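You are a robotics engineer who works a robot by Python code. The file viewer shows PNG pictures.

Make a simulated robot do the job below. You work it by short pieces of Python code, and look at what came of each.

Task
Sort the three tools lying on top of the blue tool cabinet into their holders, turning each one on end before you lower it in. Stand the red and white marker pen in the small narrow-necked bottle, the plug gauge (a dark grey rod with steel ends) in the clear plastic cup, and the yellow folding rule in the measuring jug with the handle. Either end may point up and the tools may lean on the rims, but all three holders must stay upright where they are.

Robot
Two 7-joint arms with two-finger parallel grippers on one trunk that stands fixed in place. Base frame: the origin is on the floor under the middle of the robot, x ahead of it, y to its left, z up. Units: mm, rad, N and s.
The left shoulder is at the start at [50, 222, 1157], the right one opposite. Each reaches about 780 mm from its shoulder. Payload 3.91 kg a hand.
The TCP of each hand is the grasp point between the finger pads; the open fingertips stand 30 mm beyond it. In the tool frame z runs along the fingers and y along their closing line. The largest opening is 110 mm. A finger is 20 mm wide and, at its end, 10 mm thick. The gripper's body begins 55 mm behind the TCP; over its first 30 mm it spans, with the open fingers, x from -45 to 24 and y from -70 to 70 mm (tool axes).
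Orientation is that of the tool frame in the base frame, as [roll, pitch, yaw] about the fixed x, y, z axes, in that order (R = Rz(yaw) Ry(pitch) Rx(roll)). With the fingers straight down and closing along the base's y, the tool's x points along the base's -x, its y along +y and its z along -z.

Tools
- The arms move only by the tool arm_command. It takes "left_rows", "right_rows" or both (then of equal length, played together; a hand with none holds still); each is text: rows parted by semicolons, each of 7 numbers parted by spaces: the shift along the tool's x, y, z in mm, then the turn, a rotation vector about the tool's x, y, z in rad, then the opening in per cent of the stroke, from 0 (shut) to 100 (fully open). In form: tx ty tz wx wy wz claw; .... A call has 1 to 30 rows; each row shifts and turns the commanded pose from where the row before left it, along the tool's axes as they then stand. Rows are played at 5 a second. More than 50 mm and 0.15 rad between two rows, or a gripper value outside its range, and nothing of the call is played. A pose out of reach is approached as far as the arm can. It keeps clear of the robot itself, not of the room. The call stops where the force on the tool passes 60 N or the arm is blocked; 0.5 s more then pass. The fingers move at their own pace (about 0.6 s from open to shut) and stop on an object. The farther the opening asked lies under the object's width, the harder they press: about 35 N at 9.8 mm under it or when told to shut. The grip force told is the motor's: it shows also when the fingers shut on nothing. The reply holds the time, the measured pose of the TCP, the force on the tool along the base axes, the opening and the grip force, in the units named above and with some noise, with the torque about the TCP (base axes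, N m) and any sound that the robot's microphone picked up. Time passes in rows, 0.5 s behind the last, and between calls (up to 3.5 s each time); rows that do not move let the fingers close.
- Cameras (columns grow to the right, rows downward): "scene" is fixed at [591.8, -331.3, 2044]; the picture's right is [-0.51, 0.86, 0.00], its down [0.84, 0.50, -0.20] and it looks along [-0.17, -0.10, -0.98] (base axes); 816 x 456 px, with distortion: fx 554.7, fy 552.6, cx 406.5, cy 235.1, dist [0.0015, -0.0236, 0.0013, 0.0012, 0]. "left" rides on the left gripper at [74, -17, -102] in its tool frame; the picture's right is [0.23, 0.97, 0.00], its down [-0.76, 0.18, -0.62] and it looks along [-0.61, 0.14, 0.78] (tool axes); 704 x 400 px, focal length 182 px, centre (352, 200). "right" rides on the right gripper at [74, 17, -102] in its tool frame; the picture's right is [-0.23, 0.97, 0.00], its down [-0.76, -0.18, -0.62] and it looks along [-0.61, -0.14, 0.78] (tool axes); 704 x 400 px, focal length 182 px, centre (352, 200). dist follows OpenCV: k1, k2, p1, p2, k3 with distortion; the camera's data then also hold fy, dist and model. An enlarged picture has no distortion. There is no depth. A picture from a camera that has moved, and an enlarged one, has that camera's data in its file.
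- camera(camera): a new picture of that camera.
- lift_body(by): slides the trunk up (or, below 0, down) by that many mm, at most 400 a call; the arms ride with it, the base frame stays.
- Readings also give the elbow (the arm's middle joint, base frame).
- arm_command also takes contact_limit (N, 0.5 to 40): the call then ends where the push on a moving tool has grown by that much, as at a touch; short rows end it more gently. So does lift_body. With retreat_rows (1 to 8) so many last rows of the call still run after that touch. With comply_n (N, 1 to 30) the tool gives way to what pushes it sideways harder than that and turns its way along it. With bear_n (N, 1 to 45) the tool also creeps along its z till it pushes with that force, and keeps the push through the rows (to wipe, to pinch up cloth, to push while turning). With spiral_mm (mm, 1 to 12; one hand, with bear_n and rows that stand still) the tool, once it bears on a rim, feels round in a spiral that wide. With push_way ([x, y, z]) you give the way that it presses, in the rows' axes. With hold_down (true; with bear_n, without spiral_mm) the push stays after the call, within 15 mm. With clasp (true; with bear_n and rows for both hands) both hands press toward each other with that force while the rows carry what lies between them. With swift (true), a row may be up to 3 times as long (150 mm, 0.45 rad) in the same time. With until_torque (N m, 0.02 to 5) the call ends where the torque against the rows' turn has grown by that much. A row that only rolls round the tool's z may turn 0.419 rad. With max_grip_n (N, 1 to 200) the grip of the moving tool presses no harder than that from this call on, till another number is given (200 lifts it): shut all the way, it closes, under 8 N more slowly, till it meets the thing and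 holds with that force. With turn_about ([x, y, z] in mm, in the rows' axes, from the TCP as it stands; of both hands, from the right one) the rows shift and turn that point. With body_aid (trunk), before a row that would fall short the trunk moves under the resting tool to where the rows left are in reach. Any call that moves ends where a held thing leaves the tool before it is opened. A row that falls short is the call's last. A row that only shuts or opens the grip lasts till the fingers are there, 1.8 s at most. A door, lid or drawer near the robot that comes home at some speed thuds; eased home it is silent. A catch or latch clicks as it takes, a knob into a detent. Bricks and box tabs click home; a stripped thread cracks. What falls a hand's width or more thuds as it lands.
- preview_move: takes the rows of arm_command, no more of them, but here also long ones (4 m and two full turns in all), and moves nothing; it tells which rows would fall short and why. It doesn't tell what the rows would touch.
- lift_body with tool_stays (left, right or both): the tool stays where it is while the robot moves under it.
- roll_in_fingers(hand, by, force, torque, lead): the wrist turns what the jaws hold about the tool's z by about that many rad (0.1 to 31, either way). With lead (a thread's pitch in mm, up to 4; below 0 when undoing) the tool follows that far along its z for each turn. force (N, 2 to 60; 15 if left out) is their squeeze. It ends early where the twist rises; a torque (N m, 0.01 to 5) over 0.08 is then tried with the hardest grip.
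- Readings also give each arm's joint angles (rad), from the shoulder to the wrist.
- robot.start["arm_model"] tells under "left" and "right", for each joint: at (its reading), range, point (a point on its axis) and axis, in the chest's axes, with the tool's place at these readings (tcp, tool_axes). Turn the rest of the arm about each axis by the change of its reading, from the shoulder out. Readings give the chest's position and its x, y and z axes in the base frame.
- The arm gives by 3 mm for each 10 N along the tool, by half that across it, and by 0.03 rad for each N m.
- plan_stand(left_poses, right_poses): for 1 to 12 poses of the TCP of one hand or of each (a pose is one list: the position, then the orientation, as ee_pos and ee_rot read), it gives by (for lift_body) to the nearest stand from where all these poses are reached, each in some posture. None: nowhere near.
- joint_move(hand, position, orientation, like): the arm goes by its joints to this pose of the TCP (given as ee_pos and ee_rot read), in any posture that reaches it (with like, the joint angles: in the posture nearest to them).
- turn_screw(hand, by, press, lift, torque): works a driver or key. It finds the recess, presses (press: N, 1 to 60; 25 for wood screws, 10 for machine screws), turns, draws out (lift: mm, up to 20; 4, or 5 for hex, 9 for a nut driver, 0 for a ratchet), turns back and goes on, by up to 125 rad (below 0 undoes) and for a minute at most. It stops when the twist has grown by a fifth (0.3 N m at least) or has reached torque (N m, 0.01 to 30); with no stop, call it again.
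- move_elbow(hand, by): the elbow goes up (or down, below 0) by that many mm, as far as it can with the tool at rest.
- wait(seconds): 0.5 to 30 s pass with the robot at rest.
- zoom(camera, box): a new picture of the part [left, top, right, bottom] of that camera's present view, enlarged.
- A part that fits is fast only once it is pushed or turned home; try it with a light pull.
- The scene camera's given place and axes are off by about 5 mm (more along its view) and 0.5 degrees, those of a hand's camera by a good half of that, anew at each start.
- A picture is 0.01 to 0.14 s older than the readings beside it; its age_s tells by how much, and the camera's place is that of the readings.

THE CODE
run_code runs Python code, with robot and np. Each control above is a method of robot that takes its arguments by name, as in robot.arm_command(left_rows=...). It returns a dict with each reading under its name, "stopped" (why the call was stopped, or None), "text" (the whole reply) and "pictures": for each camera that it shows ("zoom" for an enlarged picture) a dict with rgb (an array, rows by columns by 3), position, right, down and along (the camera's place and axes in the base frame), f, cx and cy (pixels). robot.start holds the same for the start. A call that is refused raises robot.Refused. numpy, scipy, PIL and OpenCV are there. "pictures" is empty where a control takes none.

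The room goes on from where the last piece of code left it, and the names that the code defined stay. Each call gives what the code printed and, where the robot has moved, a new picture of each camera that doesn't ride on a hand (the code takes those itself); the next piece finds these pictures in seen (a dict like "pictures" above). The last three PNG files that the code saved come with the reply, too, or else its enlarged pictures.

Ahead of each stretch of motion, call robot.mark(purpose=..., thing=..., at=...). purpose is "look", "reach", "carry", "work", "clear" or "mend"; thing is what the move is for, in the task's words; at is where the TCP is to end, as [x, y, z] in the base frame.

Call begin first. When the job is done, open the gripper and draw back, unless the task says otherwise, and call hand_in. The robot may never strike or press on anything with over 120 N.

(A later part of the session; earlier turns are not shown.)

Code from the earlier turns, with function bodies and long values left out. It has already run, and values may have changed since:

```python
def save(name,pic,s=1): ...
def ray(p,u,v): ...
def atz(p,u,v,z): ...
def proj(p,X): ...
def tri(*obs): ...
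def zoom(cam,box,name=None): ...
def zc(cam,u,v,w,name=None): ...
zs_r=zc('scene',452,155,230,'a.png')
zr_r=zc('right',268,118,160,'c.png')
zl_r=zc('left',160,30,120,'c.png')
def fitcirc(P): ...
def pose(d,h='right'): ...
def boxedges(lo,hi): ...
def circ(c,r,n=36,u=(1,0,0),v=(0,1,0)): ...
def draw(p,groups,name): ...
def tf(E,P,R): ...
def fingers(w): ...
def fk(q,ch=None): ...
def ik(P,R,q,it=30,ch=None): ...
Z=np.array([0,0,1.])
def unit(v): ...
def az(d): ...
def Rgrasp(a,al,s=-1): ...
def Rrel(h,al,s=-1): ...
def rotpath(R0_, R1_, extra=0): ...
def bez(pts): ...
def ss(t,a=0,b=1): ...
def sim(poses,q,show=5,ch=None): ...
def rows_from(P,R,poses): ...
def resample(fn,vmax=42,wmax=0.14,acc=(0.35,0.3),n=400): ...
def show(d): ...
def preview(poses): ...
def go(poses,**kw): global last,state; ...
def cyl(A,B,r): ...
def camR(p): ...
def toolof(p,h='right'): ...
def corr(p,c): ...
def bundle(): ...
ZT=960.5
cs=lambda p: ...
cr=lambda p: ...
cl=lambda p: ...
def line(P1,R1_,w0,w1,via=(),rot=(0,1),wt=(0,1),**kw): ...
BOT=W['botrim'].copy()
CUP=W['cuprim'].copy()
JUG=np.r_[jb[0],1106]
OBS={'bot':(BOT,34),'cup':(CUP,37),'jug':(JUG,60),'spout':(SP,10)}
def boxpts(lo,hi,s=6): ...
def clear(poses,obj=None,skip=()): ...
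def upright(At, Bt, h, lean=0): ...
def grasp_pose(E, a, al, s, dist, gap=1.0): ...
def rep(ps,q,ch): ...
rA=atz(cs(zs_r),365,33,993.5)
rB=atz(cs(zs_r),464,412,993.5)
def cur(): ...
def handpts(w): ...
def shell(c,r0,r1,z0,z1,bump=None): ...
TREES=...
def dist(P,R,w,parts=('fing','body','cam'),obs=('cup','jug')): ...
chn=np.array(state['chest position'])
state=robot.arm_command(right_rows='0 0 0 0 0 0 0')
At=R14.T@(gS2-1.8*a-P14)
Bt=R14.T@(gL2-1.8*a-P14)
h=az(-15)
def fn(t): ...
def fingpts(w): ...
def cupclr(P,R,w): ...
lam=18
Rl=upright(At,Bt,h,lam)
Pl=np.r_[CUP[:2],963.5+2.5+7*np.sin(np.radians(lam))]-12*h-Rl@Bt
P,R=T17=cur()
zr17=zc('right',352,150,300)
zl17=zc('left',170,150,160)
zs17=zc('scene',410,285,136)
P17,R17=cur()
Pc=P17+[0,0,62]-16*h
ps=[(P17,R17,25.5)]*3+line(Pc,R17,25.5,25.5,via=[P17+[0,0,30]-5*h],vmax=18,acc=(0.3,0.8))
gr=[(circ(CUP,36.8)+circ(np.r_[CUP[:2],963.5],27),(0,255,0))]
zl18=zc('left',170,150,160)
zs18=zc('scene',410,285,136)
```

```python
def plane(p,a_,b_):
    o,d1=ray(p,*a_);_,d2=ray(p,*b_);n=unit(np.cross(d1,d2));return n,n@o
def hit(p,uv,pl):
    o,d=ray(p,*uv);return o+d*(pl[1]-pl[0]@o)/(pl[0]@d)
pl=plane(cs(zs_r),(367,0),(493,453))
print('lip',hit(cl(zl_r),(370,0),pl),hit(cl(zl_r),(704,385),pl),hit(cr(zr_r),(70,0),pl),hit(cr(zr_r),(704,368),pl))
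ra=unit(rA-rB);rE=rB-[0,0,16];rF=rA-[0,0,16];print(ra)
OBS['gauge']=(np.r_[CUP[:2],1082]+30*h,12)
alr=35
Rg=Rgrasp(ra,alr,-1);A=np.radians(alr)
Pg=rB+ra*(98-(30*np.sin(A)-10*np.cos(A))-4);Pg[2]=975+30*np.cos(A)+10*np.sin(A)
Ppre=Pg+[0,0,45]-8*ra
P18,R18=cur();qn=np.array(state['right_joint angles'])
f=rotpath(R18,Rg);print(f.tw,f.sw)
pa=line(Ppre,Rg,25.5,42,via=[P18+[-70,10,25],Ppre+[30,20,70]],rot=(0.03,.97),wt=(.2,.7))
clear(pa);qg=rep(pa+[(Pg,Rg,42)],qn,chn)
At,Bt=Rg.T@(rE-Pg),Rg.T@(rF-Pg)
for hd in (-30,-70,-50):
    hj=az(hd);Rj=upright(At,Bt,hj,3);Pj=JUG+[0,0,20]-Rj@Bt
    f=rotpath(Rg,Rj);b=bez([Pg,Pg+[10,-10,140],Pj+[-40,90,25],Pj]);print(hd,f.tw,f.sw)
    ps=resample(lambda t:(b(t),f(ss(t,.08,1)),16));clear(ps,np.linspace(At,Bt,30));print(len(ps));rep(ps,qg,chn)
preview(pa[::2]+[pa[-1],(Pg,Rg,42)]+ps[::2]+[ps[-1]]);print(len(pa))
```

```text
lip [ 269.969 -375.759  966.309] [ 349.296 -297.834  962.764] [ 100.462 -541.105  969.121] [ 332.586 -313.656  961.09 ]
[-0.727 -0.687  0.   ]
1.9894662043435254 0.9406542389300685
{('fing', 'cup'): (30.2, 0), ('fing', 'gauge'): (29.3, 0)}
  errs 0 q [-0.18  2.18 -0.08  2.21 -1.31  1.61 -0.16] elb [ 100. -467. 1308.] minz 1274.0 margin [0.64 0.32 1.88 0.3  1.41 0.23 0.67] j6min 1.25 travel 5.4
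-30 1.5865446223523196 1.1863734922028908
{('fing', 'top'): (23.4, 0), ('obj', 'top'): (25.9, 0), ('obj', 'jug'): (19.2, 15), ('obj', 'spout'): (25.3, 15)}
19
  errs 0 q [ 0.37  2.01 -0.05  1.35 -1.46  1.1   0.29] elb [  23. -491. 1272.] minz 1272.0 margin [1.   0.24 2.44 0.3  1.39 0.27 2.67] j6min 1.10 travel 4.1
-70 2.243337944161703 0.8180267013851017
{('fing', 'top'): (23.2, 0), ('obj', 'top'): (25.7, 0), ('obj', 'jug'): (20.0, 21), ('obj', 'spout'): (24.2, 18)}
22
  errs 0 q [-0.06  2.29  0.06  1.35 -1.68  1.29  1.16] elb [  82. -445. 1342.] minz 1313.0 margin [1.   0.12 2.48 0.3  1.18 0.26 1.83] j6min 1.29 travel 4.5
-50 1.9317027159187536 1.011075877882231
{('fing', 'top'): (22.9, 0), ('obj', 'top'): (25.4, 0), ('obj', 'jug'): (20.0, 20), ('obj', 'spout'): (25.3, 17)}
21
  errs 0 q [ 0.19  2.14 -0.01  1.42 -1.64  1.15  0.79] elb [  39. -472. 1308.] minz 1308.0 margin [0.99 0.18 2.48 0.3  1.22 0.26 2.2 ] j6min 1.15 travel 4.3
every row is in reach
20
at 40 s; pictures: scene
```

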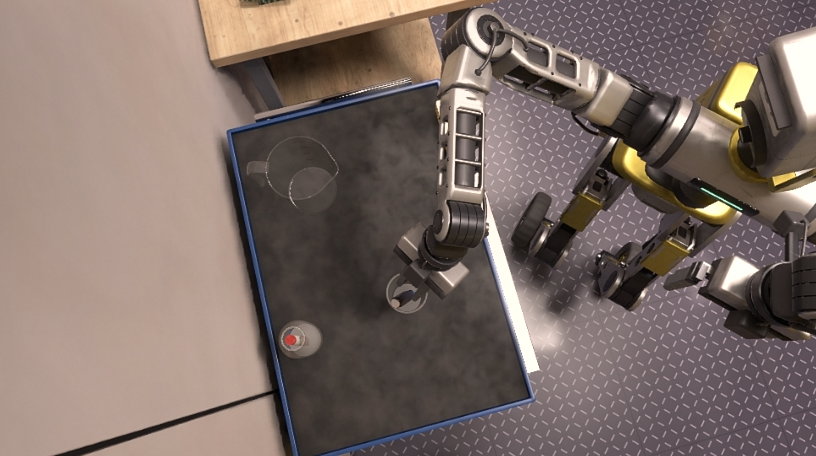

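```python
r=preview(pa+[(Pg,Rg,42)])
if 'every row' in r['text']:
    robot.mark(purpose='reach',thing='yellow folding rule',at=[float(x) for x in Pg])
    go(pa)
    T19=cur()
    Rrule=np.c_[ra,np.cross(Z,ra),Z]
    RB=tf(boxedges((0,-8,-33),(233,8,0)),rB,Rrule)
    zr19=zc('right',352,140,280)
    draw(cr(zr19),[(tf(fingers(state['right_width']+2),*toolof(zr19)),(0,255,0)),(RB,(0,255,255))],'a.png')
    zs19=zc('scene',452,155,230)
    draw(cs(zs19),[(tf(fingers(state['right_width']+2),*T19),(0,255,0)),(RB,(0,255,255))],'b.png')
```

```text
every row is in reach
stopped None
clock 44.5
right_ee_pos [243.7, -417.8, 1050.1]
right_ee_rot [-3.139, 0.617, 0.757]
right_ft_force [0.0, 0.1, -0.3]
right_wrist_torque [-0.04, 0.01, 0.0]
right_width 40.9
right_gripper_force 0.1
right_joint angles [-0.096, 2.264, -0.044, 2.185, -1.189, 1.679, -0.229]
right_elbow [85.8, -451.9, 1331.2]
chest position [-0.2, -0.5, 1147.4]
right joints allow a turn about the tool's z of [3.316, -2.793]
rows 20 err [-1.391  0.037  0.866] [ 0.002 -0.006  0.001]
at 44 s; pictures: scene, a.png, b.png
```

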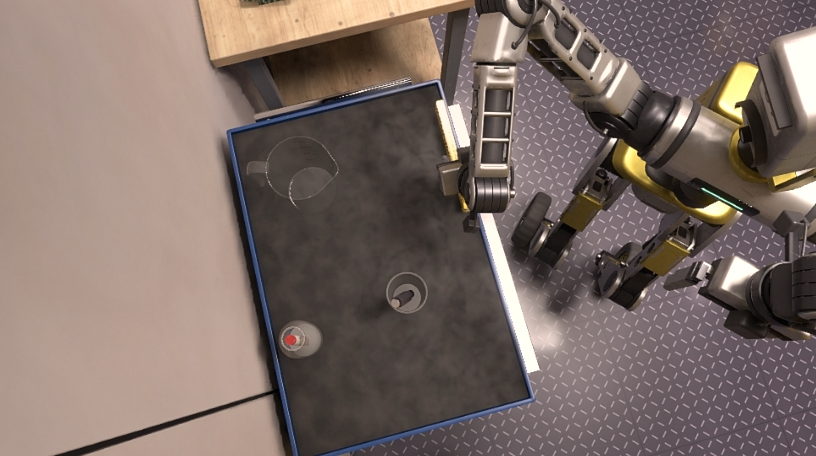

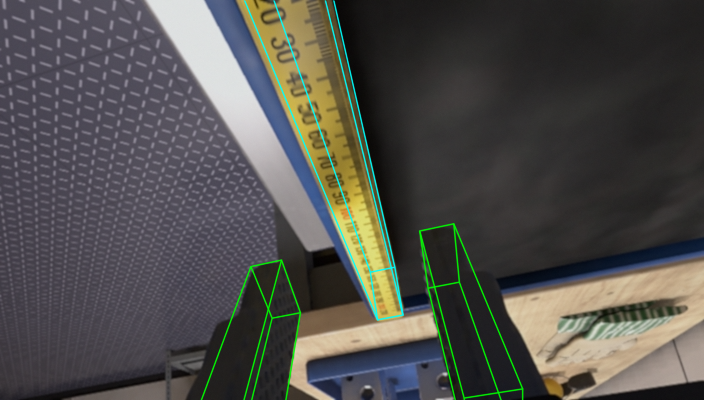

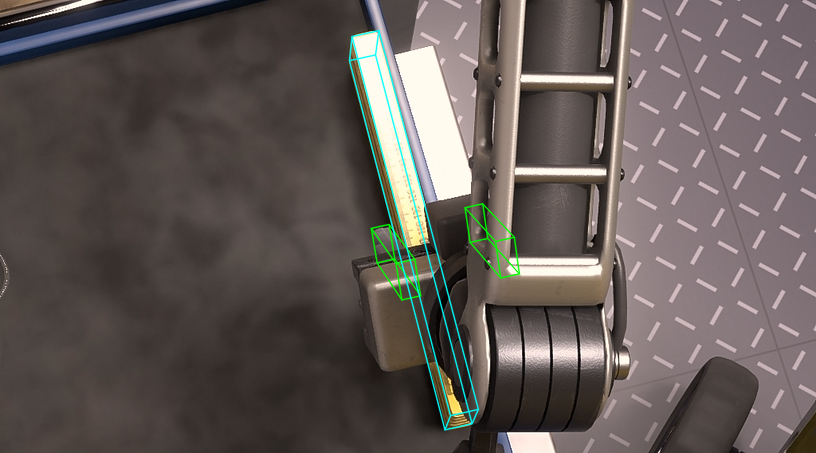

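```python
Pg2=Pg+[0,0,-1]+3*ra-0.5*Rg[:,1]
go(line(Pg2,Rg,42,42,via=[Pg2+[0,0,20]],vmax=20))
if state['stopped'] is None and np.linalg.norm(state['right_ft_force'])<3 and np.linalg.norm(cur()[0]-Pg2)<4:
    state=robot.arm_command(right_rows='0 0 0 0 0 0 0');show(state)
T20=cur()
zr20=zc('right',352,150,340)
draw(cr(zr20),[(RB,(0,255,255))],'a.png')
zs20=zc('scene',452,155,230)
draw(cs(zs20),[(RB,(0,255,255))],'b.png')
```

```text
stopped None
clock 46.2
right_ee_pos [236.9, -425.7, 1005.5]
right_ee_rot [-3.139, 0.607, 0.755]
right_ft_force [-0.7, 0.2, 0.6]
right_wrist_torque [-0.03, 0.0, 0.03]
right_width 40.9
right_gripper_force 0.1
right_joint angles [-0.169, 2.197, -0.11, 2.22, -1.309, 1.585, -0.169]
right_elbow [100.0, -462.3, 1314.7]
chest position [-0.2, -0.5, 1147.4]
right joints allow a turn about the tool's z of [3.316, -2.793]
rows 6 err [ 0.403 -0.017  1.007] [0.003 0.003 0.001]
stopped None
clock 46.7
right_ee_pos [236.9, -425.7, 1005.4]
right_ee_rot [-3.141, 0.607, 0.755]
right_ft_force [-0.3, -0.2, 0.0]
right_wrist_torque [-0.01, -0.04, 0.0]
right_width 15.9
right_gripper_force 34.4
right_joint angles [-0.169, 2.197, -0.11, 2.22, -1.309, 1.585, -0.168]
right_elbow [100.0, -462.3, 1314.7]
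chest position [-0.2, -0.5, 1147.4]
left_mean force [-0.05, -0.12, 0.04]
right_mean force [0.14, -0.02, 0.32]
right joints allow a turn about the tool's z of [3.316, -2.793]
at 47 s; pictures: scene, a.png, b.png
```

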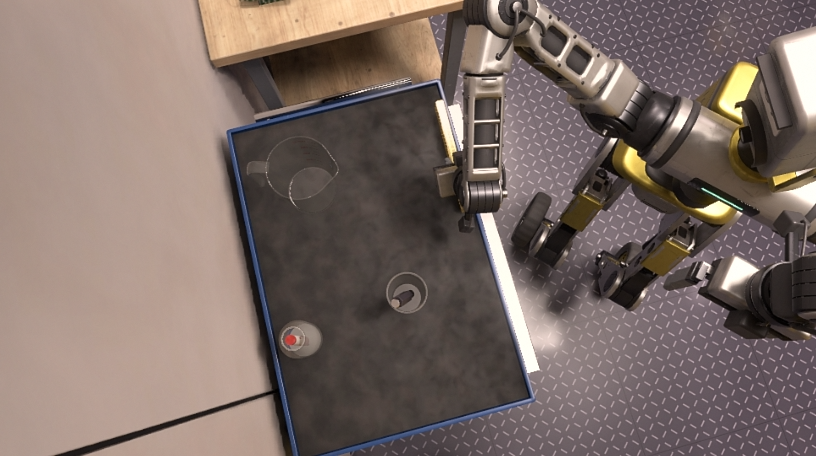

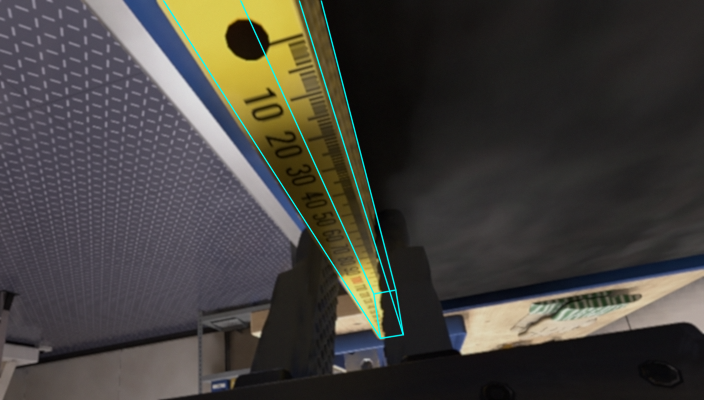

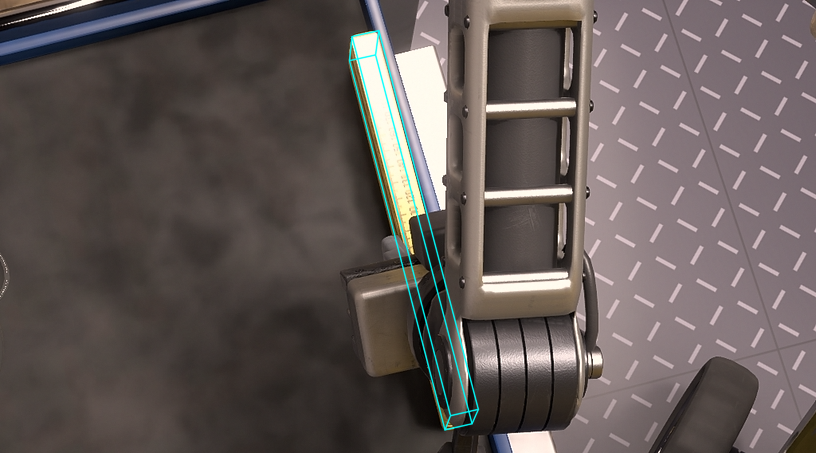

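```python
P20,R20=T20
At,Bt=R20.T@(rE-P20),R20.T@(rF-P20);print(At,Bt);At[1]=Bt[1]=0
RP=(boxpts((0,-8,-33),(233,8,0),4)@Rrule.T+rB-P20)@R20
RBt=[(R20.T@(x-P20),R20.T@(y-P20)) for x,y in RB]
hj=az(-38);Rj=upright(At,Bt,hj,3);Pj=JUG+[0,0,18]-Rj@Bt
Rk=upright(At,Bt,hj,21);Pk=np.r_[JUG[:2],970]-17*hj-Rk@Bt
ps=line(Pj,Rj,0,0,via=[P20+[10,-10,150],Pj+[-90,120,20],Pj+[-15,20,40]],rot=(.05,.95),acc=(0.25,0.3),vmax=38)
print(len(ps));clear(ps,RP);rep(ps+[(Pk,Rk,0)],np.array(state['right_joint angles']),chn)
cj=[round(TREES['jug'].query(RP@p[1].T+p[0])[0].min()) for p in ps];print(cj)
r=preview(ps+[(Pk,Rk,0)])
if 'every row' in r['text'] and min(cj)>18:
    robot.mark(purpose='carry',thing='yellow folding rule',at=[float(x) for x in Pk])
    go(ps)
    P,R=T21=cur()
    gr=[(tf(RBt,P,R),(0,255,255)),(circ(JUG,60)+circ(np.r_[JUG[:2],962.5],49.5),(0,255,0))]
    zr21=zc('right',370,170,300);zl21=zc('left',100,120,300);zs21=zc('scene',298,172,200)
    draw(cr(zr21),gr,'a.png');draw(cl(zl21),gr,'b.png');draw(cs(zs21),gr,'c.png')
```

```text
[ 87.836   0.08  -27.328] [-103.414    0.474  105.761]
21
{('fing', 'top'): (20.6, 0), ('obj', 'top'): (6.2, 0), ('obj', 'jug'): (17.1, 20), ('obj', 'spout'): (37.5, 18)}
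  errs 0 q [-0.01  1.9   0.01  1.29 -1.5   1.11  0.45] elb [  71. -503. 1242.] minz 1242.0 margin [1.   0.18 2.46 0.3  1.31 0.25 2.49] j6min 1.09 travel 5.1
[231, 228, 218, 201, 182, 157, 140, 128, 122, 118, 114, 106, 94, 78, 57, 37, 30, 35, 38, 43, 42]
every row is in reach
stopped None
clock 51.3
right_ee_pos [404.0, -645.5, 1269.9]
right_ee_rot [3.136, -0.908, -0.662]
right_ft_force [0.8, 0.3, -0.4]
right_wrist_torque [-0.01, 0.01, 0.02]
right_width 15.9
right_gripper_force 35.0
right_joint angles [0.318, 2.051, -0.054, 1.407, -1.571, 1.105, 0.513]
right_elbow [24.9, -487.8, 1282.6]
chest position [-0.1, -0.5, 1147.6]
right joints allow a turn about the tool's z of [2.443, -3.491]
rows 21 err [ 1.177 -1.066 -0.118] [-0.004 -0.003 -0.001]
at 51 s; pictures: scene, a.png, b.png, c.png
```

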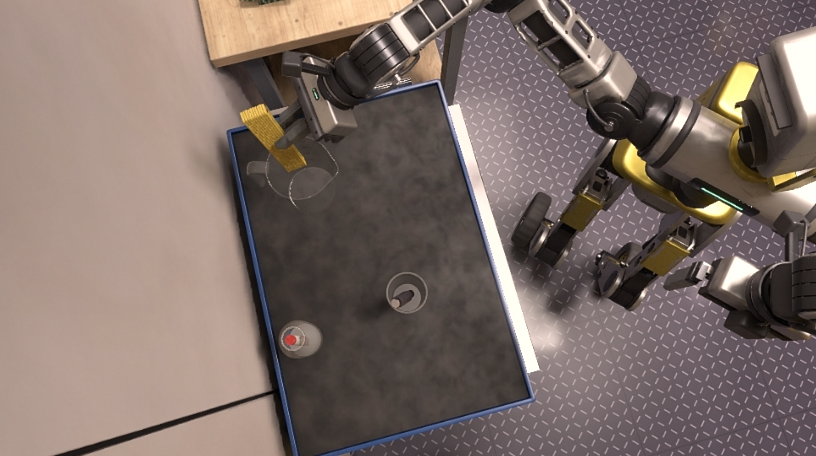

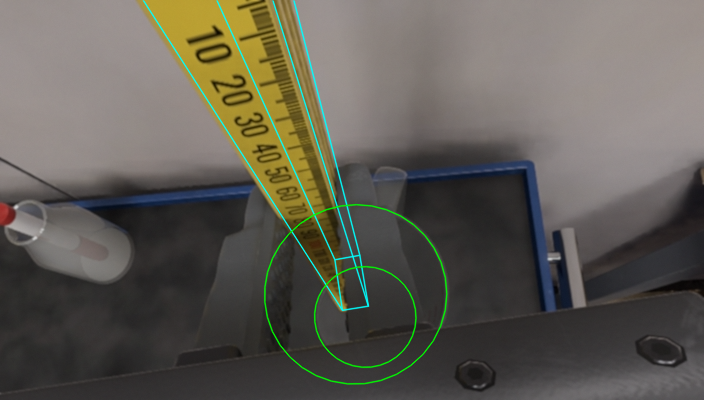

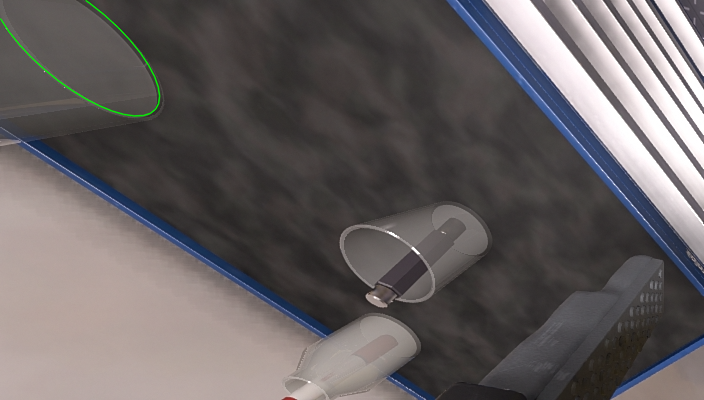

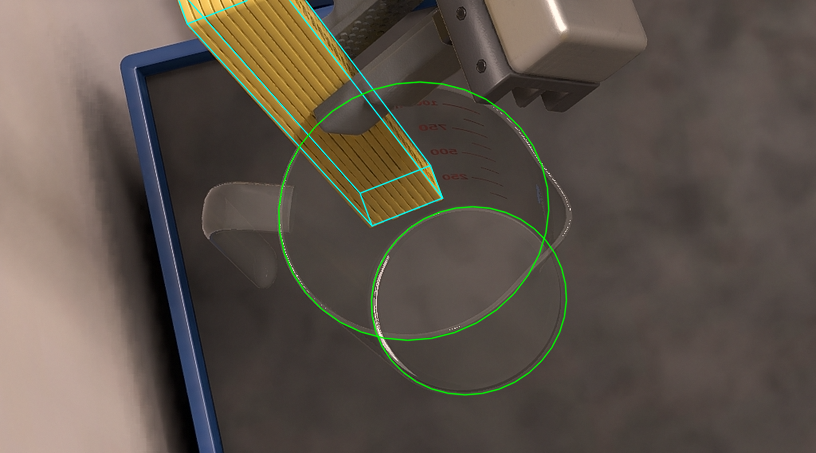

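```python
def jugpose(lam,fx=-20):
    Rk=upright(At,Bt,hj,lam);Pk=np.r_[JUG[:2],970]+fx*hj-Rk@Bt
    Pk[2]+=965-(RP@Rk.T+Pk)[:,2].min();return Pk,Rk
def jugclr(X):
    X=X[X[:,2]<JUG[2]+1];
    if len(X)==0:return 99
    return round(float((47+10.5*(X[:,2]-ZT)/(JUG[2]-ZT)-np.linalg.norm(X[:,:2]-JUG[:2],axis=1)).min()),1)
opts=[(lam,jugclr(RP@jugpose(lam)[1].T+jugpose(lam)[0])) for lam in np.arange(19,25,.5)];print(opts)
lam=max(l_ for l_,c in opts if c>=2.5);Pk,Rk=jugpose(lam)
ps=line(Pk,Rk,0,0,via=[cur()[0]-[0,0,90]],rot=(.2,1),vmax=24,acc=(0.35,0.22))
print(lam,[jugclr(RP@p[1].T+p[0]) for p in ps],dist(Pk,Rk,34))
r=preview(ps)
if 'every row' in r['text']:
    robot.mark(purpose='carry',thing='yellow folding rule',at=[float(x) for x in Pk])
    go(ps)
    P,R=T22=cur()
    gr=[(tf(RBt,P,R),(0,255,255)),(circ(JUG,60)+circ(np.r_[JUG[:2],962.5],49.5),(0,255,0))]
    zr22=zc('right',360,180,260);zs22=zc('scene',298,172,200)
    draw(cr(zr22),gr[1:],'a.png');draw(cs(zs22),gr,'c.png')
```

```text
[(np.float64(19.0), 12.0), (np.float64(19.5), 11.1), (np.float64(20.0), 9.9), (np.float64(20.5), 8.7), (np.float64(21.0), 7.5), (np.float64(21.5), 6.3), (np.float64(22.0), 4.0), (np.float64(22.5), 2.8), (np.float64(23.0), 1.6), (np.float64(23.5), 0.4), (np.float64(24.0), -0.8), (np.float64(24.5), -2.0)]
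22.5 [99, 99, 35.0, 34.6, 30.4, 21.3, 13.7, 10.3, 10.3, 5.3, 2.8] {('fing', 'cup'): inf, ('fing', 'jug'): 12.9, ('body', 'cup'): inf, ('body', 'jug'): 30.8, ('cam', 'cup'): inf, ('cam', 'jug'): inf}
every row is in reach
stopped None
clock 53.8
right_ee_pos [427.8, -661.9, 1116.1]
right_ee_rot [-3.14, -0.577, -0.663]
right_ft_force [-0.4, -1.0, -0.9]
right_wrist_torque [0.01, 0.0, 0.02]
right_width 15.9
right_gripper_force 35.3
right_joint angles [-0.044, 1.911, 0.026, 1.269, -1.468, 1.121, 0.431]
right_elbow [75.0, -503.3, 1246.5]
chest position [-0.2, -0.6, 1147.6]
right joints allow a turn about the tool's z of [2.618, -3.316]
rows 11 err [0.109 0.643 0.158] [ 0.002  0.007 -0.   ]
at 54 s; pictures: scene, a.png, c.png
```

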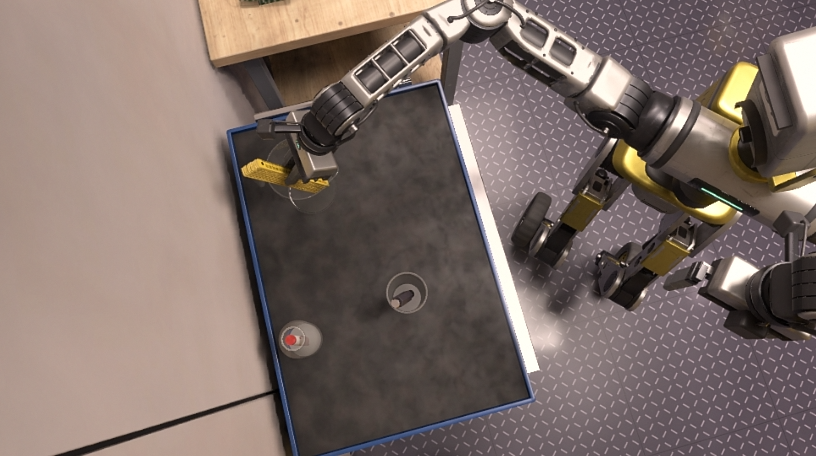

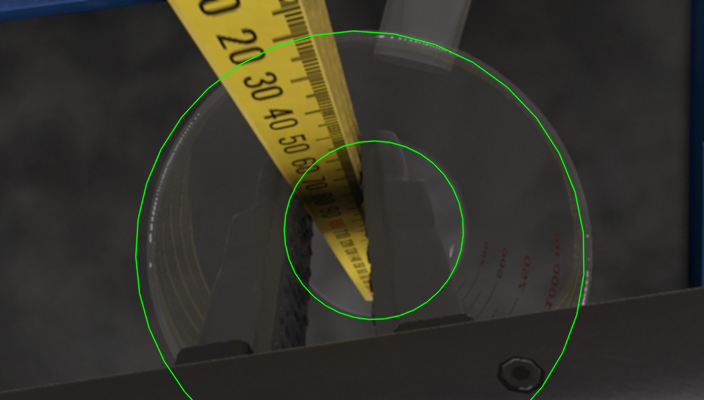

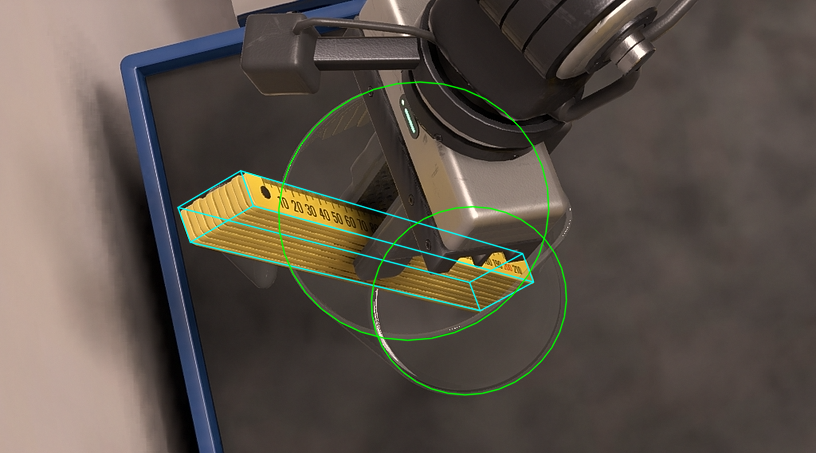

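```python
P22,R22=cur()
Pc=P22-100*hj+[0,0,130]
ps=[(P22,R22,21),(P22,R22,28),(P22,R22,32)]+line(Pc,R22,32,110,via=[P22-70*R22[:,2]],wt=(.45,1),vmax=28)
print([min(dist(*p).values()) for p in ps])
robot.mark(purpose='clear',thing='yellow folding rule',at=[float(x) for x in Pc])
go(ps)
gr=[(circ(JUG,60)+circ(np.r_[JUG[:2],962.5],49.5)+circ(CUP,36.8)+circ(BOT,20.8),(0,255,0))]
zs23=zoom('scene',[200,120,480,370]);draw(cs(zs23),gr,'a.png')
zl23=zc('left',110,120,330,'b.png');zr23=zc('right',330,140,360,'c.png')
```

```text
[16.4, 14.5, 13.3, 16.0, 23.5, 34.1, inf, inf, inf, inf, inf, inf]
stopped None
clock 57.0
right_ee_pos [348.7, -600.3, 1246.8]
right_ee_rot [-3.137, -0.57, -0.665]
right_ft_force [0.3, -0.2, 0.6]
right_wrist_torque [-0.04, 0.0, -0.01]
right_width 109.7
right_gripper_force 0.1
right_joint angles [0.414, 2.072, -0.065, 1.461, -1.395, 1.471, 0.48]
right_elbow [11.2, -483.3, 1286.3]
chest position [0.4, 0.9, 1148.0]
right joints allow a turn about the tool's z of [2.793, -3.491]
rows 12 err [0.606 0.622 1.023] [ 0.001 -0.007  0.002]
at 57 s; pictures: scene, a.png, b.png, c.png
```

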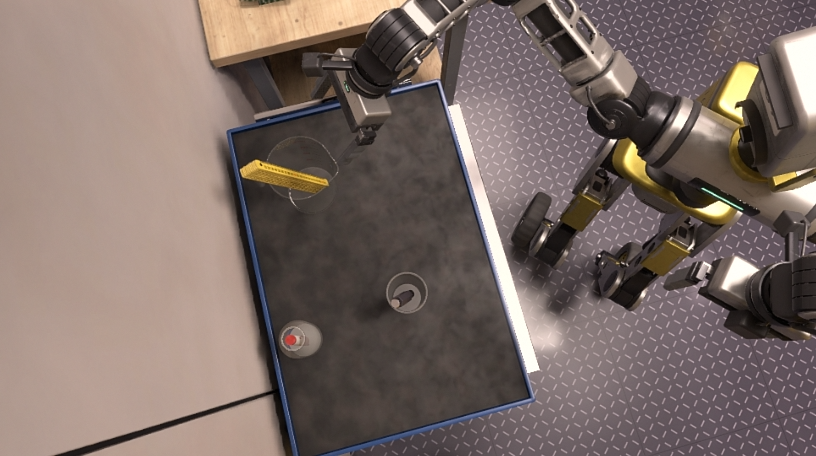

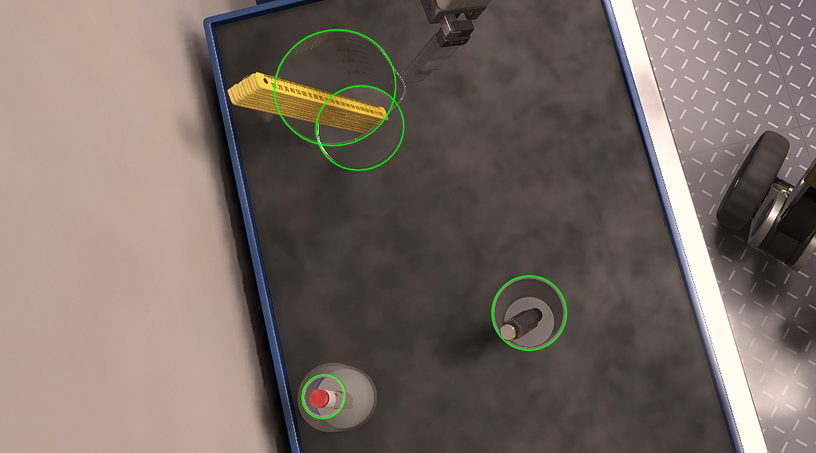

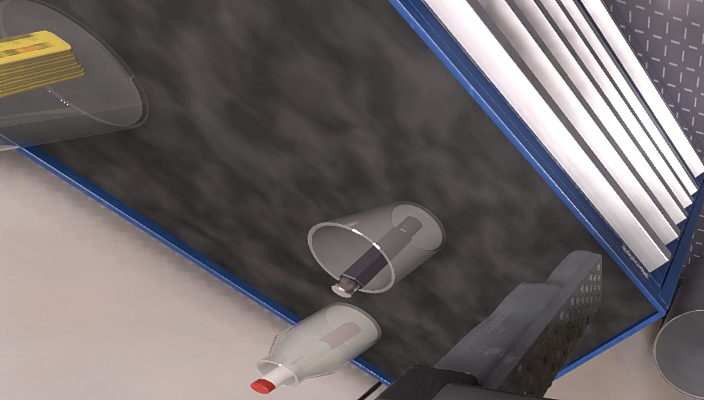

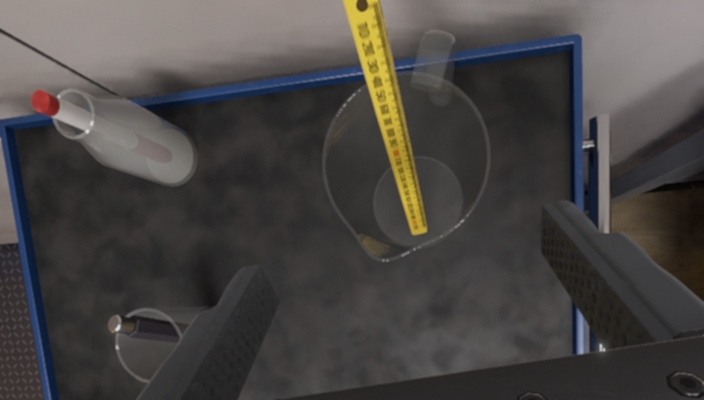

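Request:
hand_in()

```text
Handed in.
```

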